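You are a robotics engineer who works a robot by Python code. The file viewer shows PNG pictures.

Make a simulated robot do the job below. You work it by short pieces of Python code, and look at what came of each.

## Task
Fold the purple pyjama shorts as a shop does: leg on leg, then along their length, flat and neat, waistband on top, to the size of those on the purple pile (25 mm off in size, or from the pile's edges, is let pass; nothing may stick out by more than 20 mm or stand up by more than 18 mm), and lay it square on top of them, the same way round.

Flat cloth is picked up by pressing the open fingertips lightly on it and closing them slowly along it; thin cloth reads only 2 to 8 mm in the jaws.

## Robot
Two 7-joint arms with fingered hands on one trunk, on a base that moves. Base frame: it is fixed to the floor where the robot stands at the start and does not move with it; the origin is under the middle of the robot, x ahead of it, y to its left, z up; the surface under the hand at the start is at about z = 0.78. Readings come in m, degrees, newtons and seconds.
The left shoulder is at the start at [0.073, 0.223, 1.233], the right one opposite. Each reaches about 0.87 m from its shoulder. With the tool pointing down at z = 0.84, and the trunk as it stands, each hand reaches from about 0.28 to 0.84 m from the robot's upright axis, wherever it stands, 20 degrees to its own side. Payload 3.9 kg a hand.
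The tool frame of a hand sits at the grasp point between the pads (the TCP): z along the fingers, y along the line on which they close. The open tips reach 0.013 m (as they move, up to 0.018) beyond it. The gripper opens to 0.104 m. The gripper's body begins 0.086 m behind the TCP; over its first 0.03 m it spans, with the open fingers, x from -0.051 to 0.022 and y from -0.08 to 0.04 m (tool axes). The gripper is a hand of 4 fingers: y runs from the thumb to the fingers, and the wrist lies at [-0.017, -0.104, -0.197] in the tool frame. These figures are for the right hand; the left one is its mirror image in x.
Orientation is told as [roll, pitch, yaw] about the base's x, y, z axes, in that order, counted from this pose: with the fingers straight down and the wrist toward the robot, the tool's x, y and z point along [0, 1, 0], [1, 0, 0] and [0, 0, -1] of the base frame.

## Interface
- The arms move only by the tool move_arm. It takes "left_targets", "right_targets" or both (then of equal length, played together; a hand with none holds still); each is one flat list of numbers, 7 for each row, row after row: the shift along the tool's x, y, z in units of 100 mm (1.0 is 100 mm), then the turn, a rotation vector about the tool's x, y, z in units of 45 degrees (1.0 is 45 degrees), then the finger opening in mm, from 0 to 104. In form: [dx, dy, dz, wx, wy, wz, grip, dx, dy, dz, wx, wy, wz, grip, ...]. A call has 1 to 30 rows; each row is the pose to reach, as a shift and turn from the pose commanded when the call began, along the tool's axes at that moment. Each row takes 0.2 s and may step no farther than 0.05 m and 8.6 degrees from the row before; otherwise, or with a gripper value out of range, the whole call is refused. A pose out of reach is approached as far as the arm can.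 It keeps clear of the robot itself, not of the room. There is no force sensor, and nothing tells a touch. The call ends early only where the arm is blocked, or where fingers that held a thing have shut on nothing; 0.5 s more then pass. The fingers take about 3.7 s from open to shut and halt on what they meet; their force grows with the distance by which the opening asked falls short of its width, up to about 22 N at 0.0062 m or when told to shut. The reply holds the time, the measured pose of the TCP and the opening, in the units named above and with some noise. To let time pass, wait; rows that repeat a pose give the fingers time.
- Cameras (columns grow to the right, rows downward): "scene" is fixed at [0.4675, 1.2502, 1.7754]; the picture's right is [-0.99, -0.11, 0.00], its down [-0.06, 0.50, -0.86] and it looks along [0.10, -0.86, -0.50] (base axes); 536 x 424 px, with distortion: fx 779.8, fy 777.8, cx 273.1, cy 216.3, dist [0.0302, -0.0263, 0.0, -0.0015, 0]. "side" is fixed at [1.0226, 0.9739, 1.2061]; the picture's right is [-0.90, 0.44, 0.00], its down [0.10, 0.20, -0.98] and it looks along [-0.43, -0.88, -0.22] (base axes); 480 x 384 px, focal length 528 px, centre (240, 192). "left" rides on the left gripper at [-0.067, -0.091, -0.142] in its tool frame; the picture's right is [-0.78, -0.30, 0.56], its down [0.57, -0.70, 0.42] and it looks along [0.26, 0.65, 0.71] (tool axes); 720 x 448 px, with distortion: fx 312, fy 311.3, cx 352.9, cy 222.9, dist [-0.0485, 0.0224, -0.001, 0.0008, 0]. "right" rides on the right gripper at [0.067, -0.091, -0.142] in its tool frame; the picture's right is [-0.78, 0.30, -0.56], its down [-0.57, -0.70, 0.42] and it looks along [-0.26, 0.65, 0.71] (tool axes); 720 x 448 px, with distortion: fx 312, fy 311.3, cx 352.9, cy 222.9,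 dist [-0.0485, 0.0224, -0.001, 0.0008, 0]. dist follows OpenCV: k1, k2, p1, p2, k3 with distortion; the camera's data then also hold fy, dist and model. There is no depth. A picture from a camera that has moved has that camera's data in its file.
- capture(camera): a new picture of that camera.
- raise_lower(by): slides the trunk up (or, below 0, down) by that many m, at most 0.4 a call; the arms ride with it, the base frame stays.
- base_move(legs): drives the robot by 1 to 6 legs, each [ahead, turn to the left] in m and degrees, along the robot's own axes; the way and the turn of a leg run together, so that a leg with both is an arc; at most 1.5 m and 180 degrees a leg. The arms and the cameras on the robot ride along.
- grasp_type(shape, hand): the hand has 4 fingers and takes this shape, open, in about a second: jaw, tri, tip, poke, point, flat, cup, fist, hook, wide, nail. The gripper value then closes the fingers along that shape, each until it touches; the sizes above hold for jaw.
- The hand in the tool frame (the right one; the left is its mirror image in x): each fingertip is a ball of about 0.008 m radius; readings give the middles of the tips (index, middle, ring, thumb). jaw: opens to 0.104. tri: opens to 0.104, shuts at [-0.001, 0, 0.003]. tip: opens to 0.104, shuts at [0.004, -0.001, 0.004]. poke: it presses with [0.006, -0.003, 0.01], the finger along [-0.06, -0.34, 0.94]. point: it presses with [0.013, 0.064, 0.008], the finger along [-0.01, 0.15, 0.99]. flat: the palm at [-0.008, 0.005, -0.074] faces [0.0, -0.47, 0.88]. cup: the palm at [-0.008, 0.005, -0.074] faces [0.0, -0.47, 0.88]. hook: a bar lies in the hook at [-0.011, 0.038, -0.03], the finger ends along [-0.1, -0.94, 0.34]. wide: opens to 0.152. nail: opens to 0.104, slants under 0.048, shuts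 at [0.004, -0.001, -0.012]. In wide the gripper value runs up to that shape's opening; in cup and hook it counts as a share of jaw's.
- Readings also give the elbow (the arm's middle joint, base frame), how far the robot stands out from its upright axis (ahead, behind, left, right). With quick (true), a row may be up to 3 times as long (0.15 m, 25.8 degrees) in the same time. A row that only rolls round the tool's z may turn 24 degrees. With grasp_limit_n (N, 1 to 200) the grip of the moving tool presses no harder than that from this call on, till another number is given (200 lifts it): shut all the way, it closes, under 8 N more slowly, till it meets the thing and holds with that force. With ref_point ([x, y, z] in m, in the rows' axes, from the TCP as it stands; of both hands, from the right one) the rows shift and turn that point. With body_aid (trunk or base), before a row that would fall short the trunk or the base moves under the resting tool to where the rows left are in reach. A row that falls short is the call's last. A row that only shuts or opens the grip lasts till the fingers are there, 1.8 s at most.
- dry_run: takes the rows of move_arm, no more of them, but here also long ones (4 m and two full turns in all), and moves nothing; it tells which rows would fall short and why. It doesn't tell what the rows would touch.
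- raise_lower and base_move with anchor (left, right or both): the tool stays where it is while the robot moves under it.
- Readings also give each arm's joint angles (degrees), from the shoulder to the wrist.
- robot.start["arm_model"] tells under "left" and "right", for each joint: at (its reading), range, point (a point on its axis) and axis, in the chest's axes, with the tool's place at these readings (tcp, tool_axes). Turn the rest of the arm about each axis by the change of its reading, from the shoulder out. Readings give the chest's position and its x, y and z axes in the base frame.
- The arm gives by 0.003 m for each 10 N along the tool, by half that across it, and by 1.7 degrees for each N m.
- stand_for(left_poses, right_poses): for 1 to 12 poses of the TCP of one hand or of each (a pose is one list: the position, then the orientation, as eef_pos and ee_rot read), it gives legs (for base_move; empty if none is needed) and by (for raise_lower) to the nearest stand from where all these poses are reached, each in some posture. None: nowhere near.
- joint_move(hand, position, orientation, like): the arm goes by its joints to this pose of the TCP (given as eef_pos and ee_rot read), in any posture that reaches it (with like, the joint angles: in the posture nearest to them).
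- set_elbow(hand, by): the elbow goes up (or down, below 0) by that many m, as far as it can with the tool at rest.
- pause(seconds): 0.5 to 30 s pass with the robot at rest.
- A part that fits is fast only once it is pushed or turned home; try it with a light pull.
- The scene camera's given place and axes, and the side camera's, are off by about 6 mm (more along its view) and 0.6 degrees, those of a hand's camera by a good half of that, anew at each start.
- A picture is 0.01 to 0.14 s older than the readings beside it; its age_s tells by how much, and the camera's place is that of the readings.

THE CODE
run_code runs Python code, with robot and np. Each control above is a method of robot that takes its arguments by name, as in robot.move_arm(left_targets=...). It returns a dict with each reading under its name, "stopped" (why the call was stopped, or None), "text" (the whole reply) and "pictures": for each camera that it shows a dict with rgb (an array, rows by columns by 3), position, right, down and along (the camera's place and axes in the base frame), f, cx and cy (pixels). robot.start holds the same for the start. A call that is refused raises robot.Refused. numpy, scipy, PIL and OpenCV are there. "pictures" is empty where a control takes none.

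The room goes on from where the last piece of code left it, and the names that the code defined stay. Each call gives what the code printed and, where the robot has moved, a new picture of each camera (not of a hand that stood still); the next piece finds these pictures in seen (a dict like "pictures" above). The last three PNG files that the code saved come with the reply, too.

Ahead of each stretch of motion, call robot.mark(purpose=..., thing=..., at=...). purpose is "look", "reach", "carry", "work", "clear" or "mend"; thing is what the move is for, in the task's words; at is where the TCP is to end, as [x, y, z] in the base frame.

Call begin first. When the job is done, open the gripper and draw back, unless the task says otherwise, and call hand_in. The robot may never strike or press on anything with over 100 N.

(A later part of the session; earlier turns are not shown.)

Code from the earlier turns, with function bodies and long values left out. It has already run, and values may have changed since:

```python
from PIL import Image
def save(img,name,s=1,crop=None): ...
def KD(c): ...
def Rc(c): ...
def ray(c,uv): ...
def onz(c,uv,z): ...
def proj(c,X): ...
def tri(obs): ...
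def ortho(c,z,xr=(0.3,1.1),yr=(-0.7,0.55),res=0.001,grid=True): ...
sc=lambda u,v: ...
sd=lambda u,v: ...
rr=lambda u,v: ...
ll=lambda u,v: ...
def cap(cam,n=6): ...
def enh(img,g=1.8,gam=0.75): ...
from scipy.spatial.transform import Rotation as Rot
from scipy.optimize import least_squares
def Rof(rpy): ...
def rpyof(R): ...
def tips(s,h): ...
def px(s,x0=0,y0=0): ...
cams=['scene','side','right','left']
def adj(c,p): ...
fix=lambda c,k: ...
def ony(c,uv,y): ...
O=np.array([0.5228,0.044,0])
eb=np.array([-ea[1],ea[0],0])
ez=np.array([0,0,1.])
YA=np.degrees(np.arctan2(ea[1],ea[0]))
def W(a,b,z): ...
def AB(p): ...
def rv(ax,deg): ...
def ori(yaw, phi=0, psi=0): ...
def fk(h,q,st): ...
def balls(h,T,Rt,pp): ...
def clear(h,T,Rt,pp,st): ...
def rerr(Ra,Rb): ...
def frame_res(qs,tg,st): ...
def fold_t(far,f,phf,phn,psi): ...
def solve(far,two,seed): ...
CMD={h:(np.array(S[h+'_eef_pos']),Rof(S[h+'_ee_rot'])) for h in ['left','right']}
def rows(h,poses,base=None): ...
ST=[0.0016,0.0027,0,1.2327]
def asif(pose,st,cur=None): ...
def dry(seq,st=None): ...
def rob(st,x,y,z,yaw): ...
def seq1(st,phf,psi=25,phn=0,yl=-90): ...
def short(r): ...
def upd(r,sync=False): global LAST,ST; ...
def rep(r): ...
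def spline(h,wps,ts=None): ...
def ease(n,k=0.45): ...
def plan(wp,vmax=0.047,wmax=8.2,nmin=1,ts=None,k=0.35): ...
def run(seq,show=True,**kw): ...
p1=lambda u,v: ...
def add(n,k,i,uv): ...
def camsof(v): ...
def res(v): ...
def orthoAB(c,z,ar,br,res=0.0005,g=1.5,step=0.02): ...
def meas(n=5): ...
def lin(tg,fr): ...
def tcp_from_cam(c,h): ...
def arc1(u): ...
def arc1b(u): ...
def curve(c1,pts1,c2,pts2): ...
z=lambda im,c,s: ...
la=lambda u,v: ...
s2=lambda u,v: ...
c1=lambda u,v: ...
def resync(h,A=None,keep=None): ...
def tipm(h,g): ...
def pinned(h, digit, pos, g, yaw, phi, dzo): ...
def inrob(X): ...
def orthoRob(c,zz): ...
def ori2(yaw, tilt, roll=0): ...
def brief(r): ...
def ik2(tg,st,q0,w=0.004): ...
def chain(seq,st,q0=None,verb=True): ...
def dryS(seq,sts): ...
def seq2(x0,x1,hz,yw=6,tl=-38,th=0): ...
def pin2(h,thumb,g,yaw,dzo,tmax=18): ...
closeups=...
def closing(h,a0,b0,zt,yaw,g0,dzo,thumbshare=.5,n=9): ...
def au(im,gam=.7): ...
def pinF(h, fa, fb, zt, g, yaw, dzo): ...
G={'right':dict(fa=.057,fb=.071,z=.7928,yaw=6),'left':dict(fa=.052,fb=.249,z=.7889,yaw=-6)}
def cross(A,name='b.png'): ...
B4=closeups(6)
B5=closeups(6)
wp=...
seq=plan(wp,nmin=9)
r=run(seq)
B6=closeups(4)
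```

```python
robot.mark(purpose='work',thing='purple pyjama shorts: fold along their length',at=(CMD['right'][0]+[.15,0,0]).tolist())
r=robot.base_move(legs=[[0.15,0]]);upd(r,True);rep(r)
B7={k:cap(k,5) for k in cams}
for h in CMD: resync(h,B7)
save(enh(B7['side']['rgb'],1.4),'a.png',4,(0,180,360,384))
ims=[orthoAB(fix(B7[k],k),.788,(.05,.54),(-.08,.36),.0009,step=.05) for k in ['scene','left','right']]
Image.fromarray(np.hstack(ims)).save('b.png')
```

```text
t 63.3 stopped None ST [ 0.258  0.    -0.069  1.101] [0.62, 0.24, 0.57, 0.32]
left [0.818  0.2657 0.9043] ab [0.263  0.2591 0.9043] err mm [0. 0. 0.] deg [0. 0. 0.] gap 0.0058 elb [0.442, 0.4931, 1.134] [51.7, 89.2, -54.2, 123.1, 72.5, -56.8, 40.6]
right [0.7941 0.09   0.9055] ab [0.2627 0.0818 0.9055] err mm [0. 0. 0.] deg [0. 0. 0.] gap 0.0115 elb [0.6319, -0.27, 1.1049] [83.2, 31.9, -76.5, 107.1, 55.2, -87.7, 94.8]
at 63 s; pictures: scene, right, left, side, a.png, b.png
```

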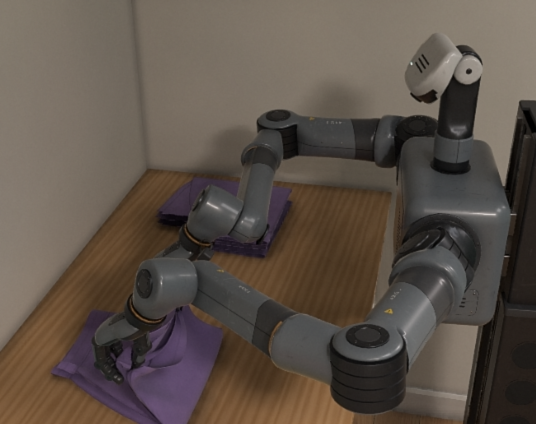

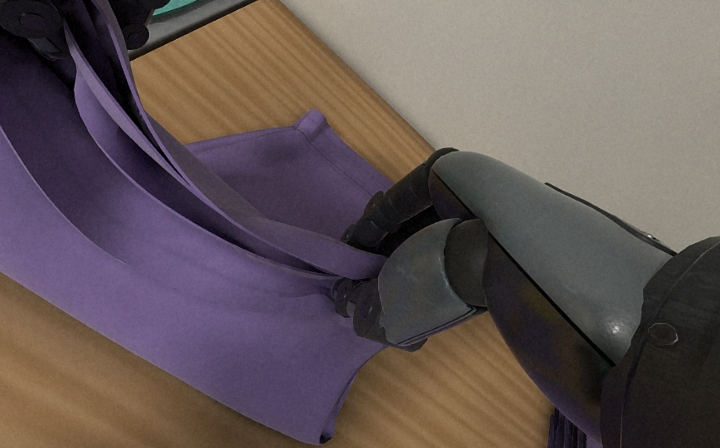

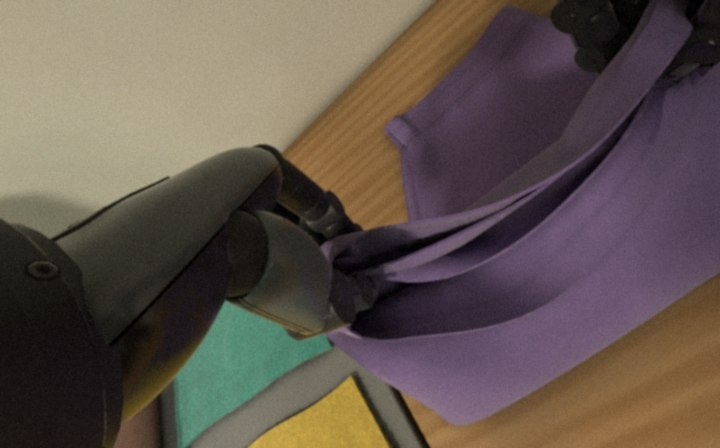

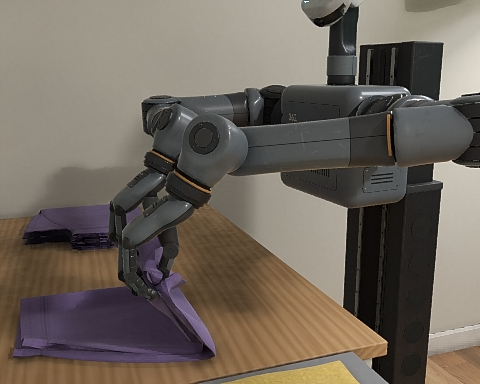

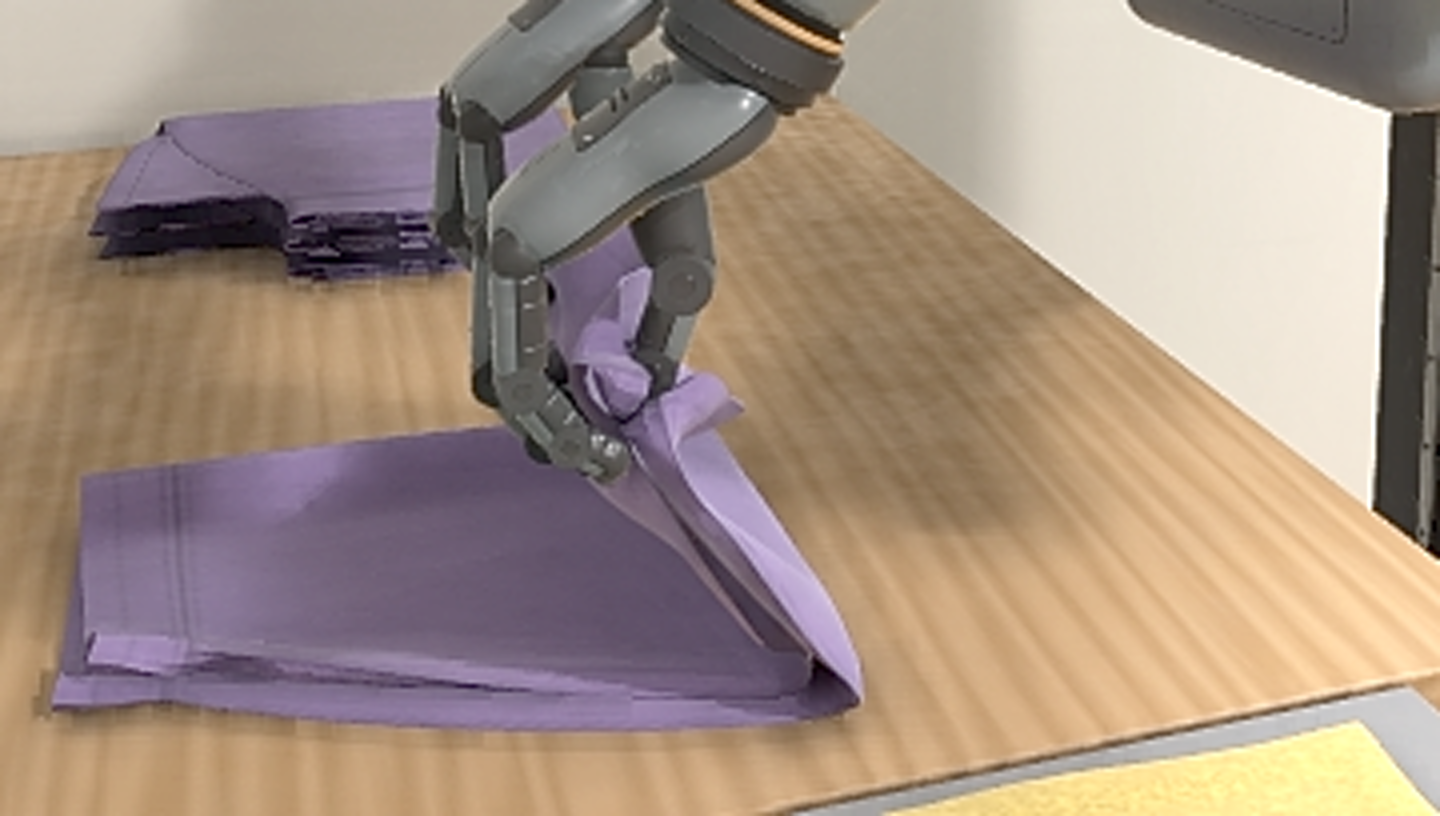

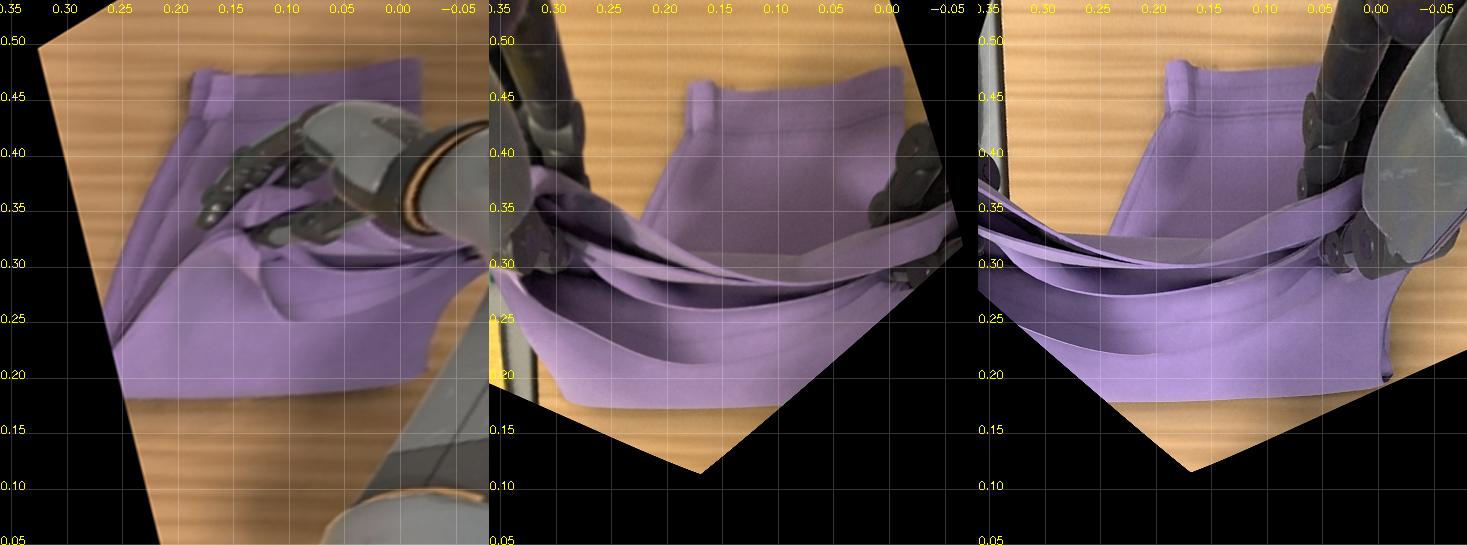

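```python
wp={h:[(W(.315,b+.003,.872),ori2(sg*5,-26),0),(W(aa,b,zz),ori2(sg*4,-44),0)] for h,b,sg,aa,zz in(('right',.068,1,.349,.821),('left',.251,-1,.343,.816))}
seq=plan(wp,nmin=11);d=brief(dry(seq));print(d)
if d=='ok':
    robot.mark(purpose='work',thing='purple pyjama shorts: fold along their length',at=wp['right'][-1][0].tolist())
    r=run(seq)
    B8={k:cap(k,5) for k in cams}
    save(enh(B8['side']['rgb'],1.4),'a.png',5,(0,230,280,384))
    ims=[orthoAB(fix(B8[k],k),.79,(.12,.54),(-.08,.36),.0009,step=.05) for k in ['scene','left','right']]
    Image.fromarray(np.hstack(ims)).save('b.png')
```

```text
ok
t 68.3 stopped None ST [ 0.256  0.    -0.069  1.095] [0.76, 0.24, 0.39, 0.3]
left [0.8971 0.2464 0.8161] ab [0.3439 0.2506 0.8161] err mm [ 0.9 -0.6  0.1] deg [0.  0.  0.1] gap 0.0054 elb [0.6159, 0.3189, 1.0699] [73.8, 39.7, -68.8, 50.6, 89.0, -90.4, 13.7]
right [0.8768 0.0646 0.8221] ab [0.3481 0.0677 0.8221] err mm [-1.  -0.2  1.1] deg [ 0.1 -0.3  0.1] gap 0.0112 elb [0.6168, -0.1149, 1.08] [87.9, 1.0, -74.0, 24.9, 93.9, -86.7, 43.8]
{"left joints allow a turn about the tool's z of": [20.0, -20.0], "right joints allow a turn about the tool's z of": [0.0, -30.0]}
at 68 s; pictures: scene, right, left, side, a.png, b.png
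```

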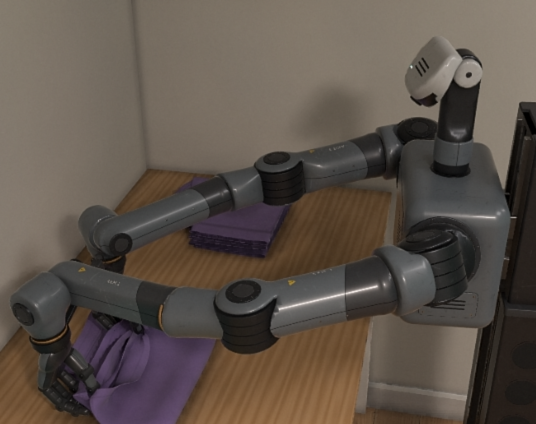

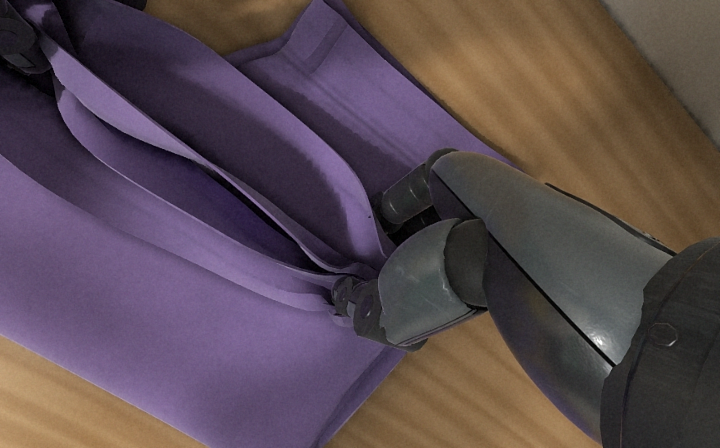

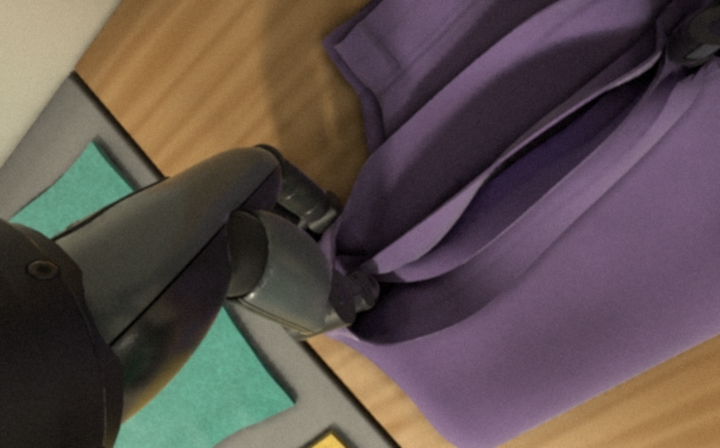

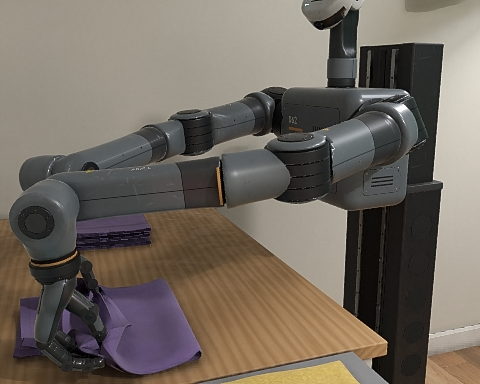

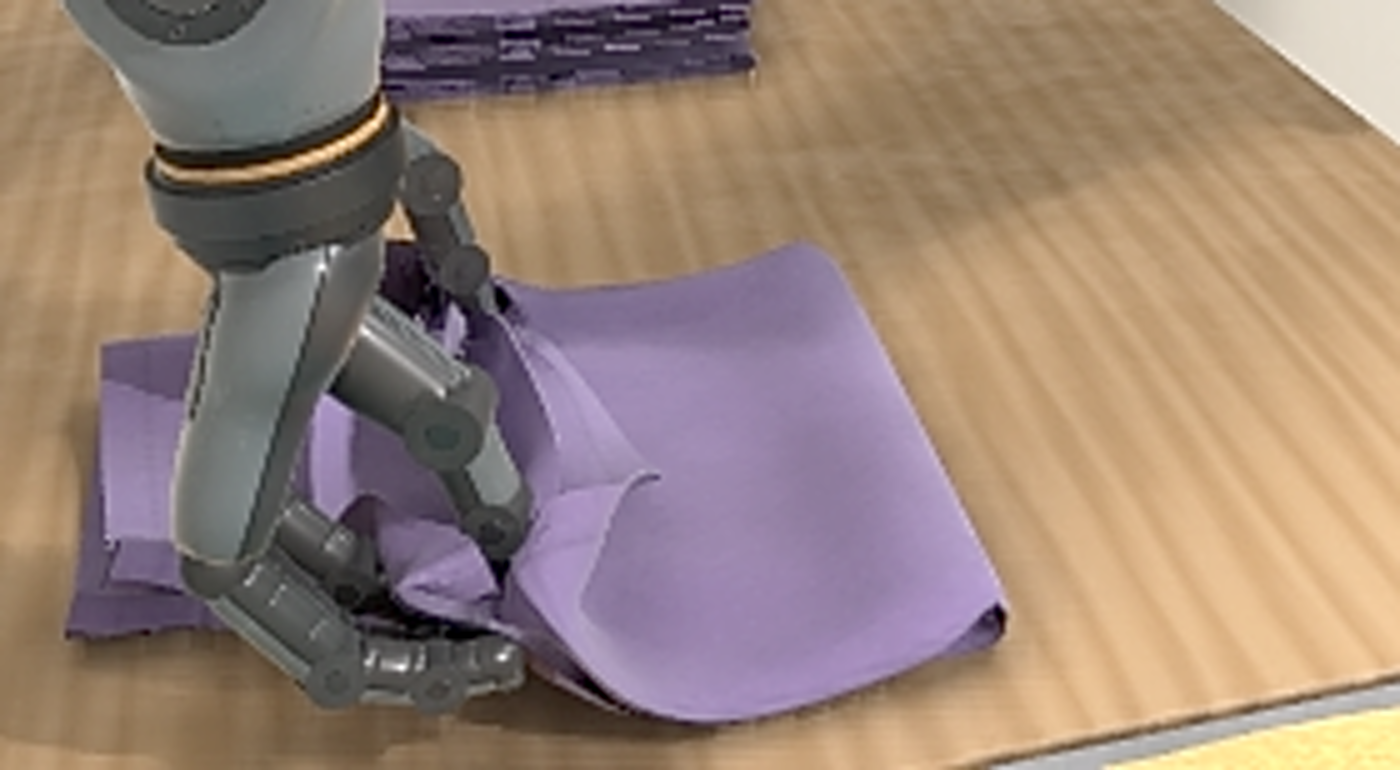

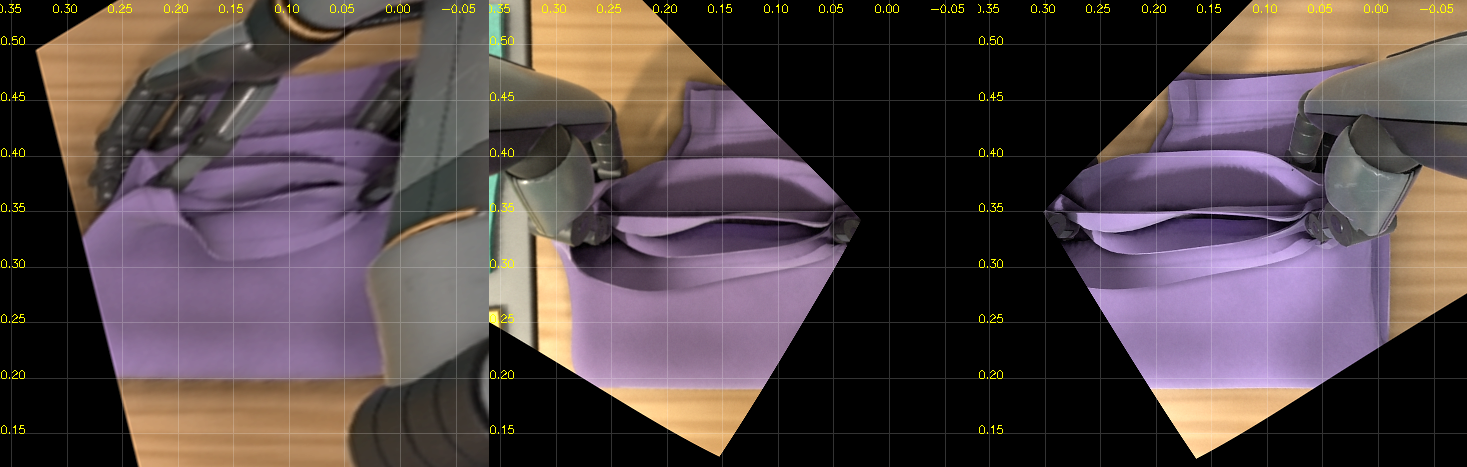

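```python
wp={}
for h,b,sg,aa,zz in(('right',.068,1,.349,.821),('left',.251,-1,.343,.816)):
    wp[h]=[(W(aa+.011,b,zz),ori2(sg*4,-40),0),(W(aa+.014,b,zz+.002),ori2(sg*4,-38),24),(W(aa+.05,b,zz-.001),ori2(sg*4,-26),28),(W(aa+.095,b,zz),ori2(sg*4,-12),30),(W(aa+.10,b,zz+.055),ori2(sg*4,-4),36)]
seq=plan(wp,nmin=20,ts=[0,.15,.4,.6,.8,1],k=0)
for h in seq: seq[h]=[(p,R,0 if g<5 else max(g,12)) for p,R,g in seq[h]]
d=brief(dry(seq));print(d,[round(x[2]) for x in seq['left']])
if d=='ok':
    robot.mark(purpose='clear',thing='purple pyjama shorts',at=wp['right'][-1][0].tolist())
    r=run(seq)
    B9={k:cap(k,5) for k in cams}
    save(enh(B9['side']['rgb'],1.4),'a.png',5,(0,230,280,384))
    ims=[orthoAB(fix(B9[k],k),.795,(.12,.54),(-.08,.36),.0009,step=.05) for k in ['scene','left','right']]
    Image.fromarray(np.hstack(ims)).save('b.png')
```

```text
ok [0, 0, 0, 0, 12, 14, 20, 24, 25, 26, 27, 28, 29, 29, 29, 30, 31, 32, 34, 36]
t 72.9 stopped None ST [ 0.256  0.    -0.063  1.095] [0.81, 0.24, 0.46, 0.29]
left [0.9955 0.2333 0.8703] ab [0.4432 0.2507 0.8703] err mm [ 0.2 -0.3 -0.7] deg [ 0.3 -0.  -0. ] gap 0.0353 elb [0.5791, 0.39, 1.0771] [68.3, 54.5, -64.6, 76.6, 69.9, -57.2, 27.8]
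right [0.9773 0.0518 0.8767] ab [0.4494 0.0684 0.8767] err mm [0.4 0.4 0.7] deg [ 0.  -0.2  0.3] gap 0.0353 elb [0.637, -0.2092, 1.1031] [87.6, 20.8, -82.9, 63.0, 62.0, -66.6, 71.3]
{"left joints allow a turn about the tool's z of": [50.0, -30.0], "right joints allow a turn about the tool's z of": [30.0, -70.0]}
at 73 s; pictures: scene, right, left, side, a.png, b.png
```

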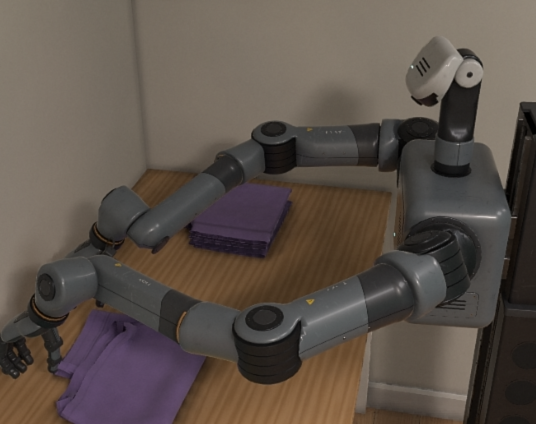

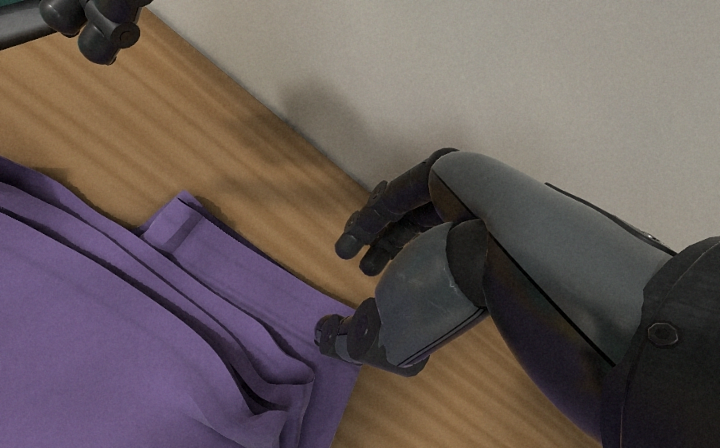

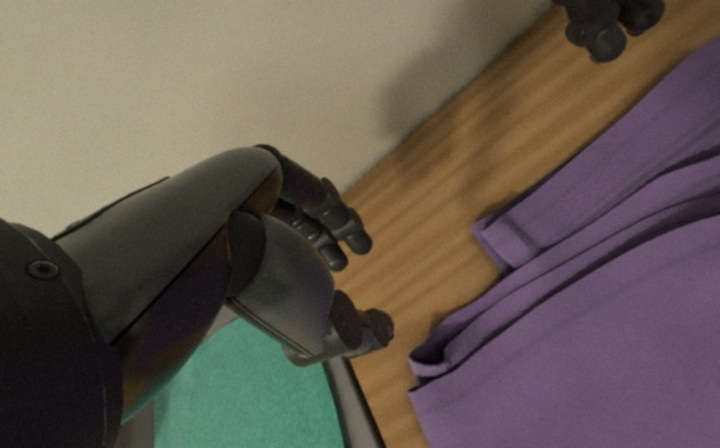

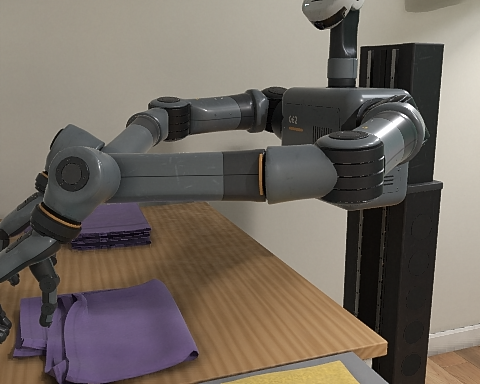

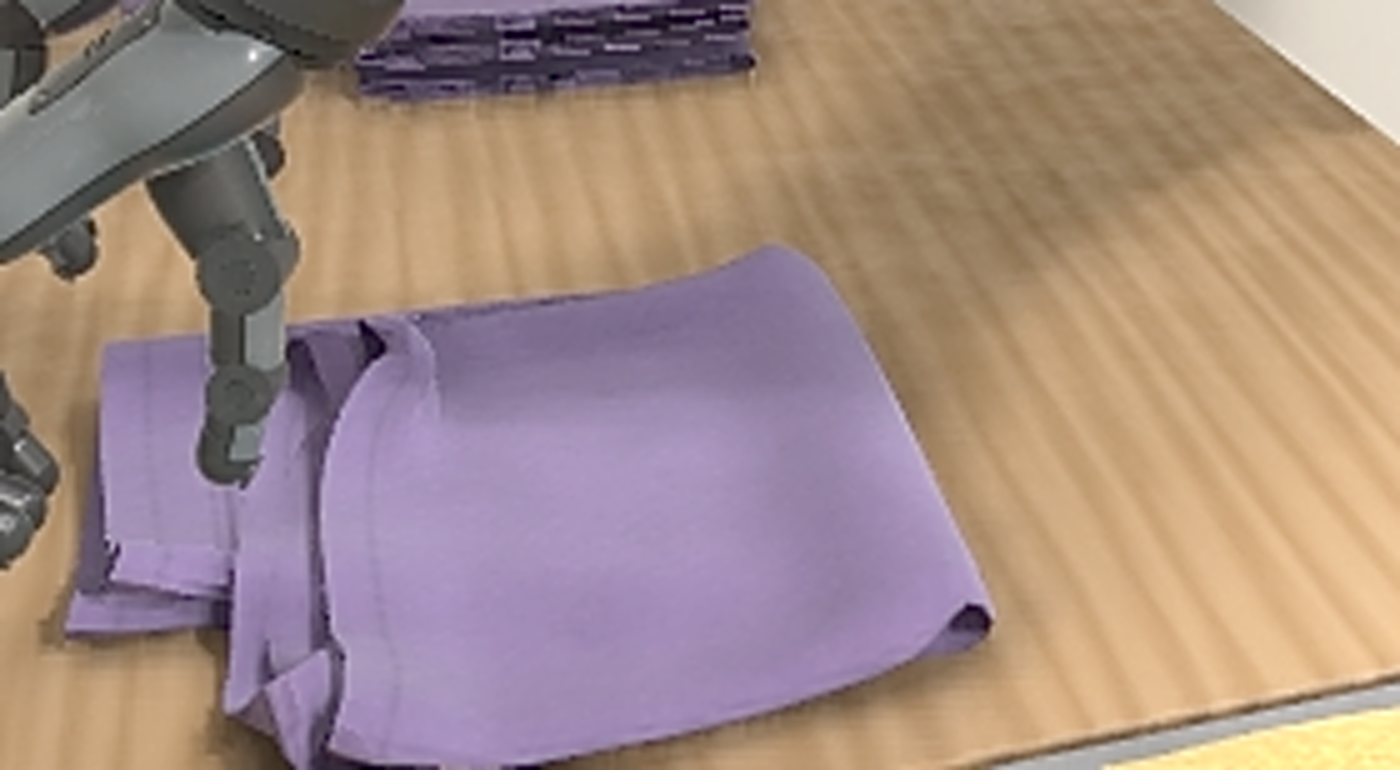

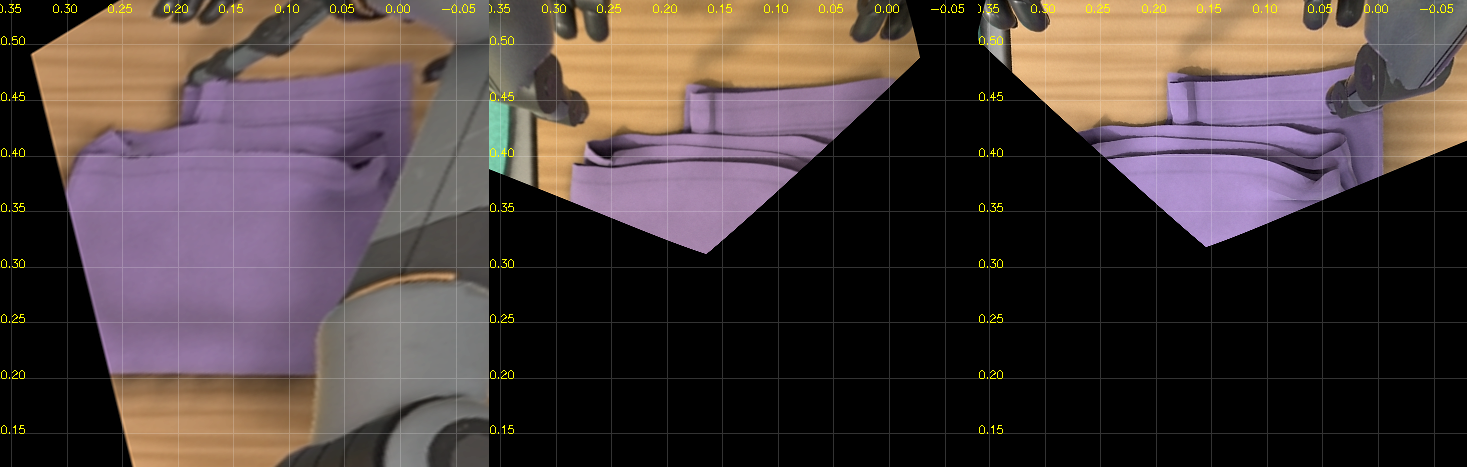

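```python
Image.fromarray(np.hstack([z(au(B9['right']['rgb'][300:448,180:360]),(0,0,180,148),4.5),z(au(B9['left']['rgb'][300:448,380:540]),(0,0,160,148),4.5)])).save('a.png')
save(au(B9['scene']['rgb'][295:424,40:220]),'b.png',7)
F9={k:fix(B9[k],k) for k in cams};s5=px(5,0,230)
def onb(c,uv,b):
    o,d=ray(c,uv);t=(b-(o-O)@eb)/(d@eb);return AB(o+t*d)
print('fold top centre side',onb(F9['side'],s5(775,245),0.0),'outer',onb(F9['side'],s5(972,603),0.265),onb(F9['side'],s5(992,625),0.27),'pleat',onb(F9['side'],s5(400,314),0.04),onb(F9['side'],s5(360,320),0.04),'flat',onb(F9['side'],s5(600,293),-0.01))
```

```text
fold top centre side [0.2275 0.     0.8111] outer [0.2107 0.265  0.7943] [0.2057 0.27   0.7887] pleat [0.3708 0.04   0.8181] [0.3848 0.04   0.8177] flat [ 0.2953 -0.01    0.7958]
at 73 s; pictures: a.png, b.png
```

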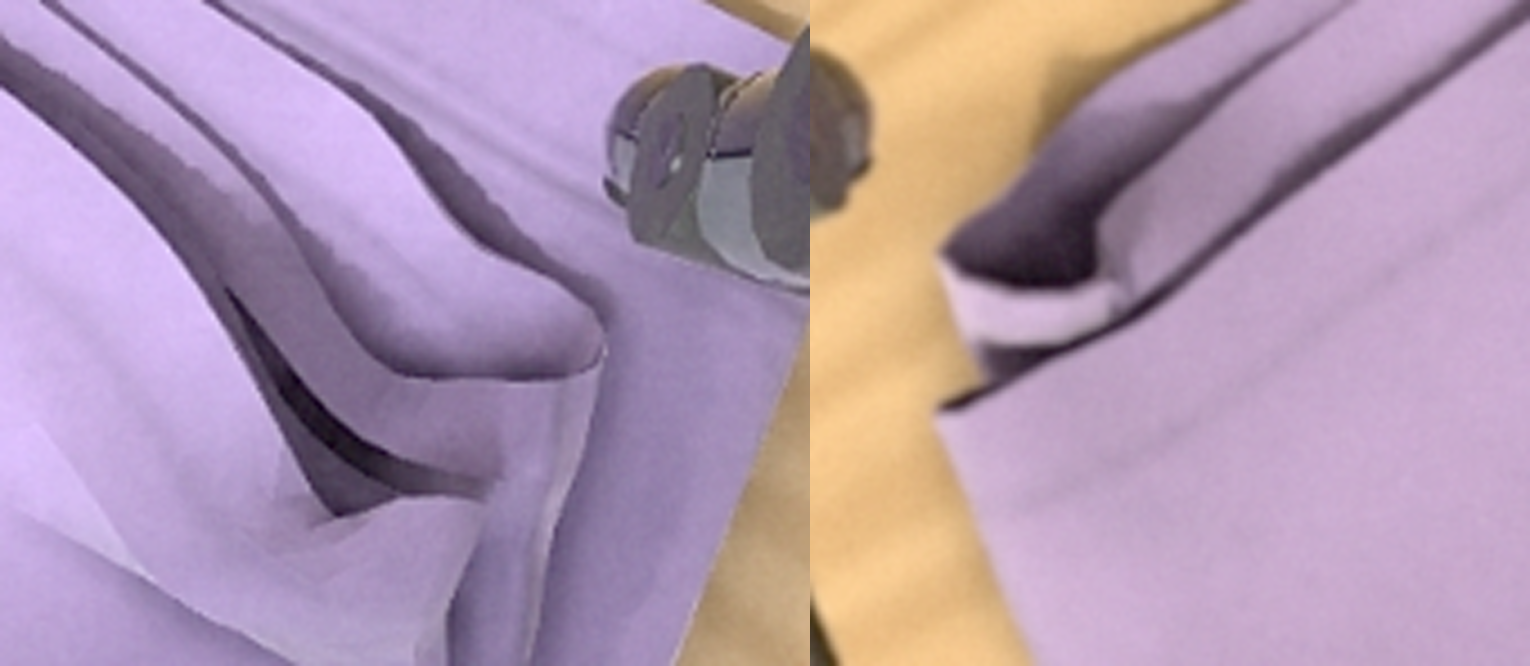

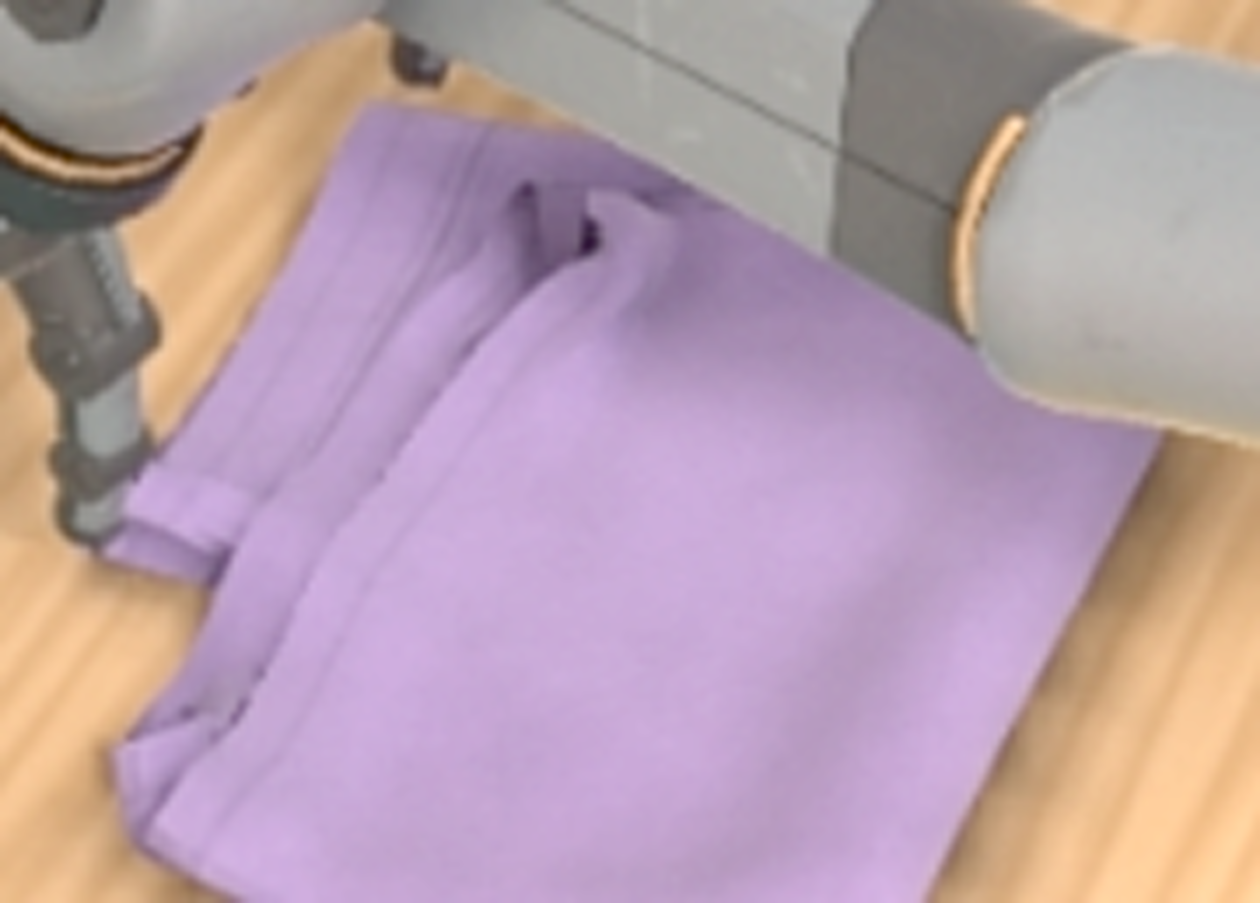

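```python
def ori3(yaw,tilt,lean=0):
    # at the pile: fingers on the wall side; tilt<0: tool points back toward +b; lean: tool points toward +a
    return rv(eb,-lean)@rv(ez,-90)@ori2(yaw,tilt)
def layT(f,lean,t0,t1=-35,yw=6):
    b=-.30+(-.551+.30)*f;zz=1.07+(.855-1.07)*f;tl=t0+(t1-t0)*f
    return {'right':(W(.24,b,zz),ori3(yw,tl,lean)),'left':(W(.415,b,zz),ori3(-yw,tl,lean))}
def basec(st):
    M=rv(ez,st[2]);o_=np.array([st[0],st[1],0]);r=[]
    for c in([-.075,.12,0],[-.21,.12,0],[-.075,-.12,0]):
        p=o_+M@c;r.append(0.427+0.095*p[1]-p[0]-.05)
    for c in([.14,.11,0],[.14,-.11,0],[-.14,-.11,0],[.14,0,0]):
        p=o_+M@c;r+=[p[1]-(-0.605-0.093*p[0])-.1-.04,np.hypot(p[0]-.41,p[1]+.605)-.1-.035-.04]
    return np.array(r)
def solve3(leanw):
    fs=[0,.5,1]
    def res(v):
        st=[v[0],v[1],v[2]*100,v[3]];Q=v[6:].reshape(3,2,7)*100;r=[]
        for f,q in zip(fs,Q):
            r.append(frame_res(q,layT(f,v[4]*100,v[5]*100),st)[0]);r.append(np.maximum(45-q[:,3],0)*.05)
        r+=[np.minimum(basec(st),0)*100,[v[4]*leanw,(v[5]+.1)*2,v[1]*1.5],(np.diff(Q,axis=0)*.004).ravel()]
        return np.concatenate(r)
    qq=np.tile(np.array([[50,50,-40,70,80,-80,0],[60,20,-60,80,40,-90,90]])/100,(3,1,1))
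    o=least_squares(res,np.r_[.28,-.2,-.45,1.18,.05,-.2,qq.ravel()],max_nfev=60);v=o.x
    print('cost %.2f'%o.cost,v[:6]);st=[v[0],v[1],v[2]*100,v[3]]
    for f,q in zip(fs,v[6:].reshape(3,2,7)*100):
        r,D=frame_res(q,layT(f,v[4]*100,v[5]*100),st);print('  ',f,q.round().astype(int).tolist(),'%.2f %.3f'%(r@r,D),fk('left',q[0],st)[2][3],fk('right',q[1],st)[2][3])
solve3(30);solve3(4)
```

```text
cost 6.43 [ 0.3105 -0.0973 -0.6118  1.026   0.0005 -0.1431]
   0 [[62, 103, -30, 98, 122, -97, -18], [133, 6, -67, 72, 107, -107, 127]] 4.24 0.018 [0.8053 0.0252 1.1276] [ 0.3814 -0.3779  1.2232]
   0.5 [[69, 75, -43, 90, 100, -98, -9], [106, 18, -67, 88, 93, -100, 123]] 4.24 0.018 [ 0.8328 -0.1017  1.0694] [ 0.3409 -0.4976  1.1288]
   1 [[80, 41, -58, 50, 85, -97, -18], [87, 23, -68, 79, 85, -91, 104]] 4.24 0.018 [ 0.7642 -0.2619  1.0375] [ 0.301  -0.5373  1.0438]
cost 0.51 [ 0.2986 -0.0374 -0.6875  0.946   0.2369 -0.1315]
   0 [[77, 106, -36, 103, 102, -97, -16], [120, 3, -47, 79, 73, -107, 126]] 0.01 0.034 [0.7964 0.0313 1.0645] [ 0.3375 -0.3611  1.097 ]
   0.5 [[78, 81, -49, 96, 82, -100, -6], [94, 12, -48, 89, 66, -98, 115]] 0.01 0.034 [ 0.8138 -0.0928  1.0249] [ 0.2869 -0.4433  0.9894]
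   1 [[84, 49, -63, 61, 69, -97, -9], [80, 15, -47, 76, 67, -85, 93]] 0.01 0.034 [ 0.7487 -0.2372  0.9888] [ 0.2521 -0.4601  0.9221]
at 73 s; pictures: none, as the robot has not moved
```

```python
def pairpose(c,yawabs,tilt,sep=.175,yw=6,lean=0):
    # c: middle between the hands; yawabs: base yaw of the thumb->fingers direction
    M=rv(ez,yawabs);lat=M@np.array([0,1.,0]);out={}
    for h,sg in(('right',1),('left',-1)):
        R=rv(ez,yawabs-YA)@ori2(sg*yw,tilt,lean);out[h]=(np.array(c)-sg*lat*sep/2,R)
    return out
def chain3(st,t1=-35,lean=0,t0=-12):
    s={'left':[],'right':[]};sts=[]
    def ad(t,g,S_):
        for h in s: s[h].append((*t[h],g))
        sts.append(S_)
    cur=list(ST)
    ad(pairpose(W(.3,.14,.88),YA,0),40,cur);ad(pairpose(W(.22,.128,.80),YA,7),40,cur);ad(pairpose(W(.235,.128,.80),YA,22),0,cur)
    ad(pairpose(W(.27,.128,.92),YA,10),0,cur);ad(pairpose(W(.29,.14,1.05),YA-5,0),0,cur);ad(pairpose([.75,.24,1.11],-30,-8),0,cur)
    for f in (0,.25,.5,.75,1): ad(layT(f,lean,t0,t1),0,st)
    ad({h:(W(a_,-.60,.86),ori3(sg*6,-20,lean)) for h,a_,sg in(('right',.24,1),('left',.415,-1))},25,st)
    return s,sts
for st in ([.31,-.097,-61,1.095],[.32,-.12,-61,1.095],[.325,-.12,-55,1.095],[.31,-.14,-65,1.095]):
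    for lean in (0,8):
        s,sts=chain3(st,lean=lean);print(st,lean,basec(st).min().round(3),brief(dryS(s,sts)))
```

```text
[0.31, -0.097, -61, 1.095] 0 0.001 r row 7 (row 7: the arm would meet the robot's body; short by 0.012 m and 1.0 degrees
[0.31, -0.097, -61, 1.095] 8 0.001 ok
[0.32, -0.12, -61, 1.095] 0 -0.011 r row 7 (row 7: the arm would meet the robot's body; short by 0.019 m and 1.0 degrees
[0.32, -0.12, -61, 1.095] 8 -0.011 ok
[0.325, -0.12, -55, 1.095] 0 -0.002 ok
[0.325, -0.12, -55, 1.095] 8 -0.002 ok
[0.31, -0.14, -65, 1.095] 0 -0.012 r row 7, 8 (row 7: the arm would meet the robot's body; short by 0.073 m and 2.0 degrees; the last pose is in reach with the trunk moved by 0.05 m
[0.31, -0.14, -65, 1.095] 8 -0.012 r row 7 (row 7: the arm would meet the robot's body; short by 0.052 m and 2.0 degrees
at 73 s; pictures: scene, side
```

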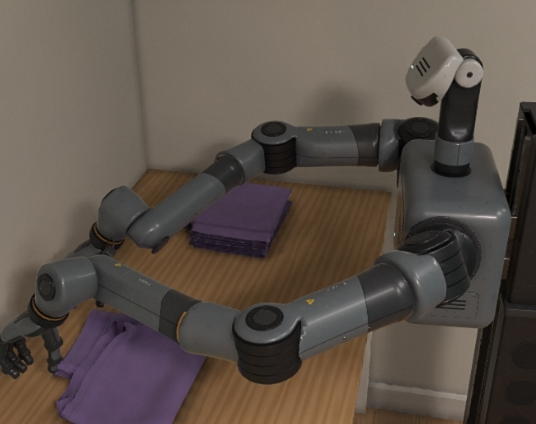

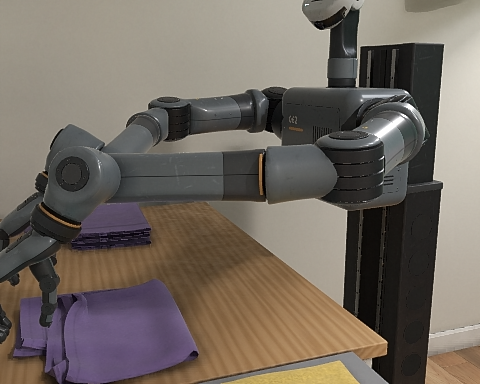

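```python
wp={h:[(W(.33,b+db,.876),ori2(sg*5,2),42),(W(.217,b,.845),ori2(sg*6,7),44)] for h,b,db,sg in(('right',.043,.012,1),('left',.214,.018,-1))}
seq=plan(wp,nmin=9);d=brief(dry(seq));print(d)
if d=='ok':
    robot.mark(purpose='reach',thing='fold of the purple pyjama shorts',at=wp['right'][-1][0].tolist())
    r=run(seq)
    C0={k:cap(k,5) for k in cams}
    save(enh(C0['side']['rgb'],1.4),'a.png',5,(0,230,280,384))
    ims=[orthoAB(fix(C0[k],k),.79,(.14,.52),(-.06,.34),.0007,step=.02) for k in ['left','right']]
    Image.fromarray(np.hstack(ims)).save('b.png')
```

```text
ok
t 75.2 stopped None ST [ 0.256  0.    -0.069  1.096] [0.58, 0.24, 0.58, 0.36]
left [0.7665 0.227  0.8447] ab [0.2171 0.2139 0.8447] err mm [ 0.1 -0.1 -0.3] deg [-0.   0.1  0.1] gap 0.0425 elb [0.4031, 0.5039, 1.1229] [36.5, 94.8, -60.3, 137.5, 30.7, -42.3, 69.7]
right [0.7433 0.0572 0.845 ] ab [0.2168 0.0425 0.845 ] err mm [-0.3 -0.4  0. ] deg [0.1 0.2 0.1] gap 0.0421 elb [0.625, -0.2991, 1.0939] [81.7, 37.3, -92.4, 123.4, 34.8, -88.7, 112.2]
{"left joints allow a turn about the tool's z of": [30.0, -40.0], "right joints allow a turn about the tool's z of": [70.0, -80.0]}
at 75 s; pictures: scene, right, left, side, a.png, b.png
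```

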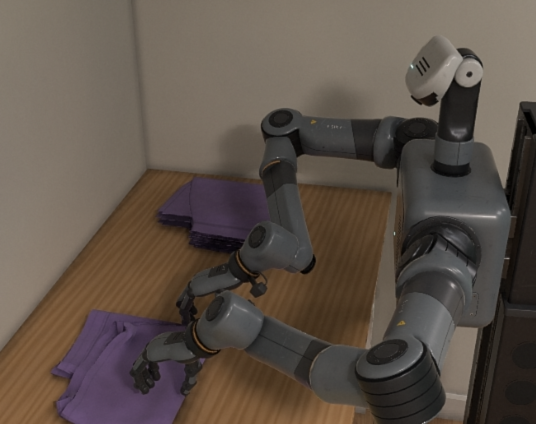

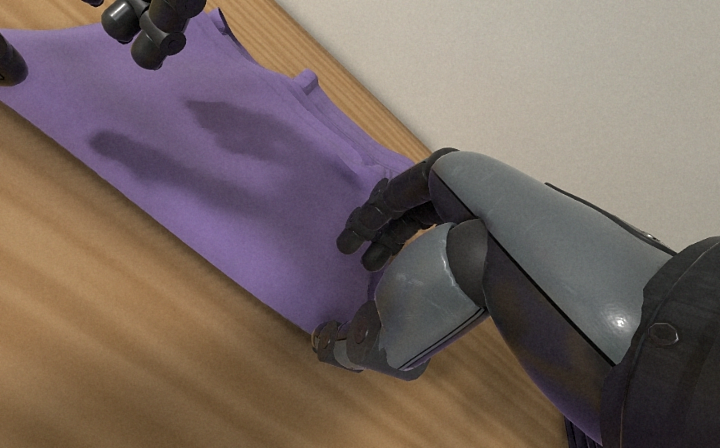

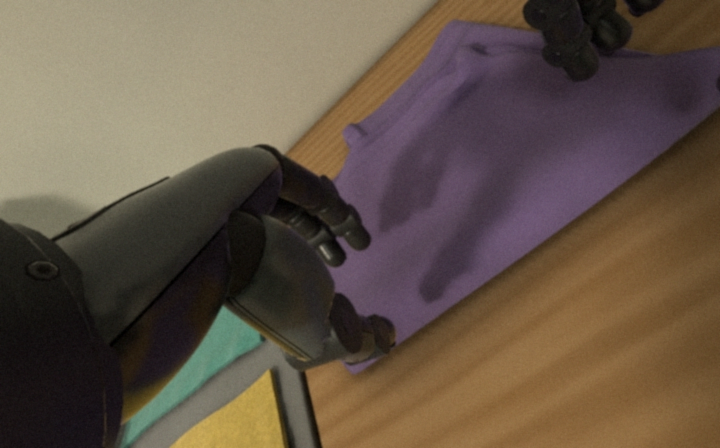

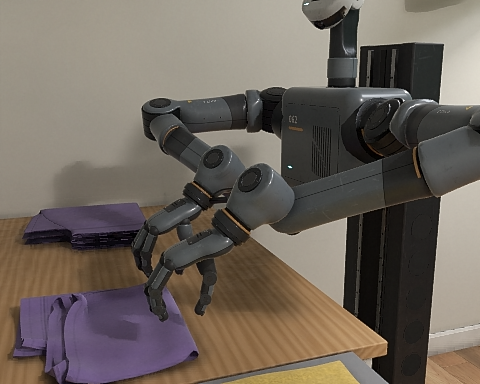

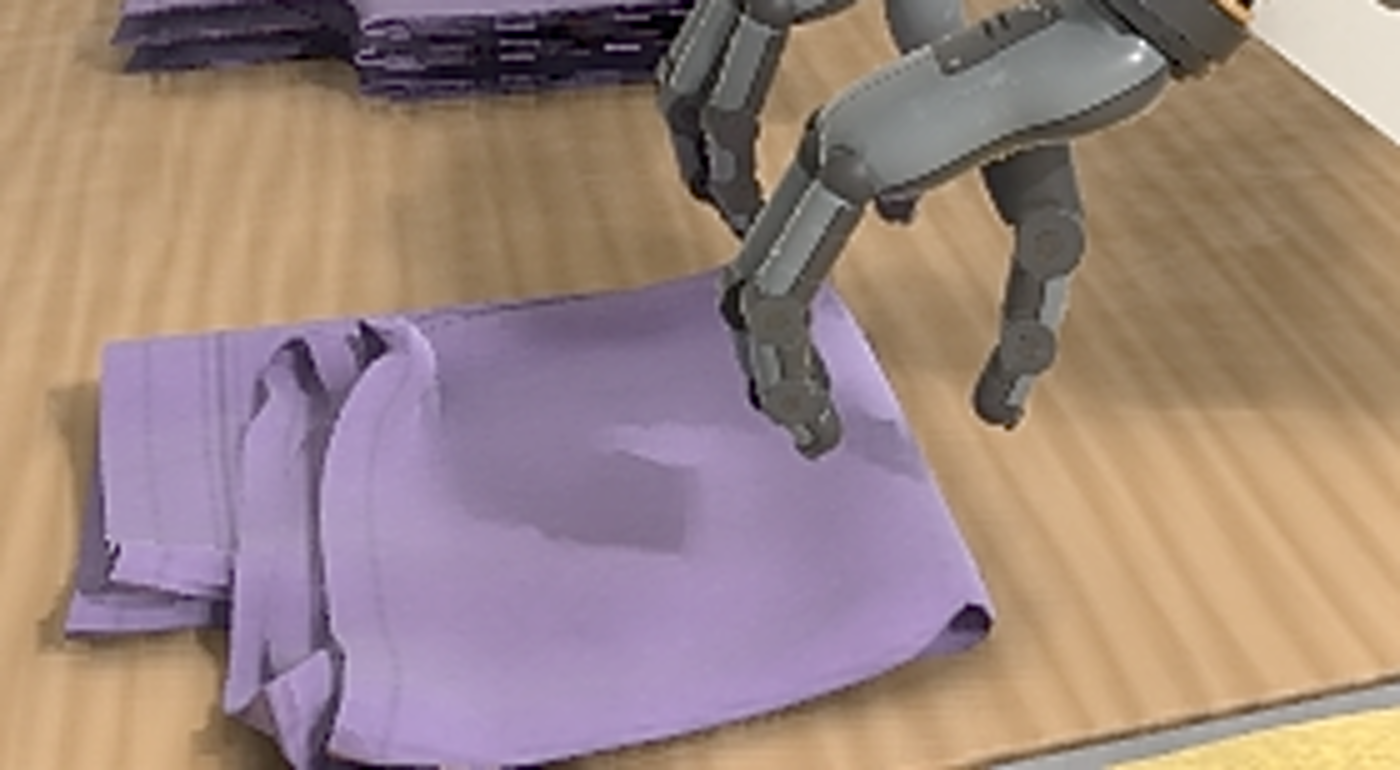

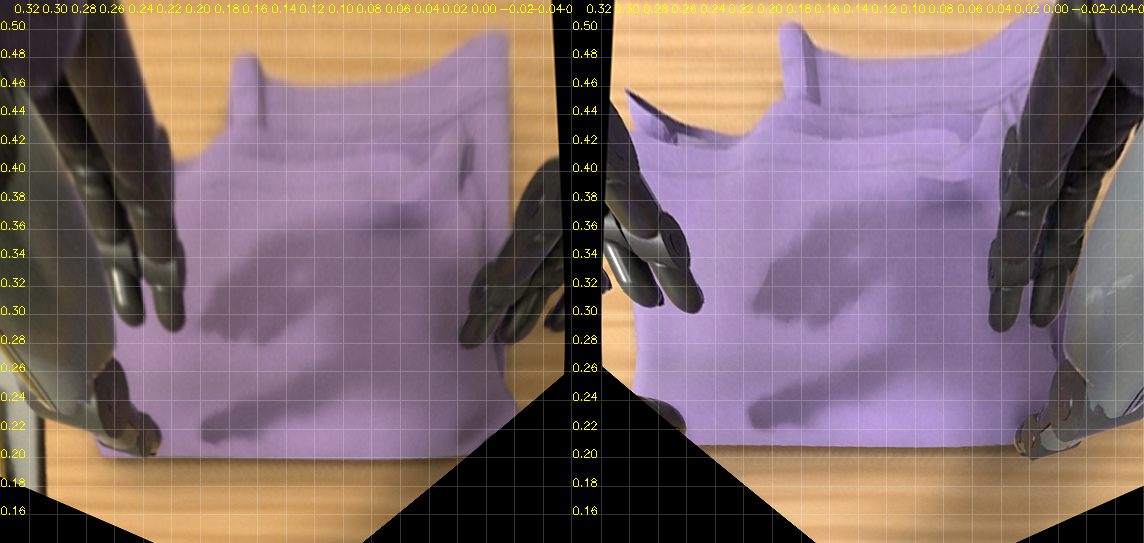

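```python
G={'right':dict(fa=.250,fb=.046,z=.7925,yaw=6),'left':dict(fa=.245,fb=.211,z=.7888,yaw=-6)}
def pinF(h,fa,fb,zt,g,yaw,dzo,tmax=24):
    p,R,_=pin2(h,W(0,0,zt),g,yaw,dzo,tmax);T=tipm(h,g)
    f=p+R@((T[1]+T[2])/2);d=W(fa,fb,0)-f;d[2]=0
    return (p+d,R,g)
seq=lin({h:pinF(h,g['fa'],g['fb'],g['z']-.0025,44,g['yaw'],.0065) for h,g in G.items()},[.25,.55,.78,.92,1]);print(brief(dry(seq)))
robot.mark(purpose='reach',thing='fold of the purple pyjama shorts',at=seq['right'][-1][0].tolist())
r=run(seq);print([AB(x) for x in tips(r,'right')],[AB(x) for x in tips(r,'left')])
C1=closeups(5);cross(C1);save(enh(C1['side']['rgb'],1.4),'c.png',8,(100,260,260,384))
```

```text
ok
t 76.7 stopped None ST [ 0.254 -0.001 -0.057  1.095] [0.58, 0.24, 0.58, 0.36]
left [0.7643 0.226  0.7975] ab [0.215  0.2126 0.7975] err mm [ 0.1 -0.6  5.1] deg [ 0.1 -0.2 -0. ] gap 0.0432 elb [0.407, 0.5039, 1.0881] [30.0, 88.9, -61.9, 132.9, 18.2, -40.9, 73.7]
right [0.746  0.0581 0.7996] ab [0.2193 0.0438 0.7996] err mm [-0.5 -0.   3.5] deg [-0.1 -0.1  0.2] gap 0.0432 elb [0.625, -0.2899, 1.0709] [78.8, 34.2, -97.7, 118.9, 28.4, -86.2, 114.9]
{"left joints allow a turn about the tool's z of": [30.0, -40.0], "right joints allow a turn about the tool's z of": [70.0, -200.0]}
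[array([0.2475, 0.0565, 0.8008]), array([0.2511, 0.0363, 0.8   ]), array([0.2511, 0.0152, 0.8049]), array([0.1896, 0.0407, 0.7922])] [array([0.2432, 0.2002, 0.7969]), array([0.2464, 0.2206, 0.7984]), array([0.2483, 0.2403, 0.8022]), array([0.1866, 0.2166, 0.7894])]
at 77 s; pictures: scene, right, left, side, a.png, b.png, c.png
```

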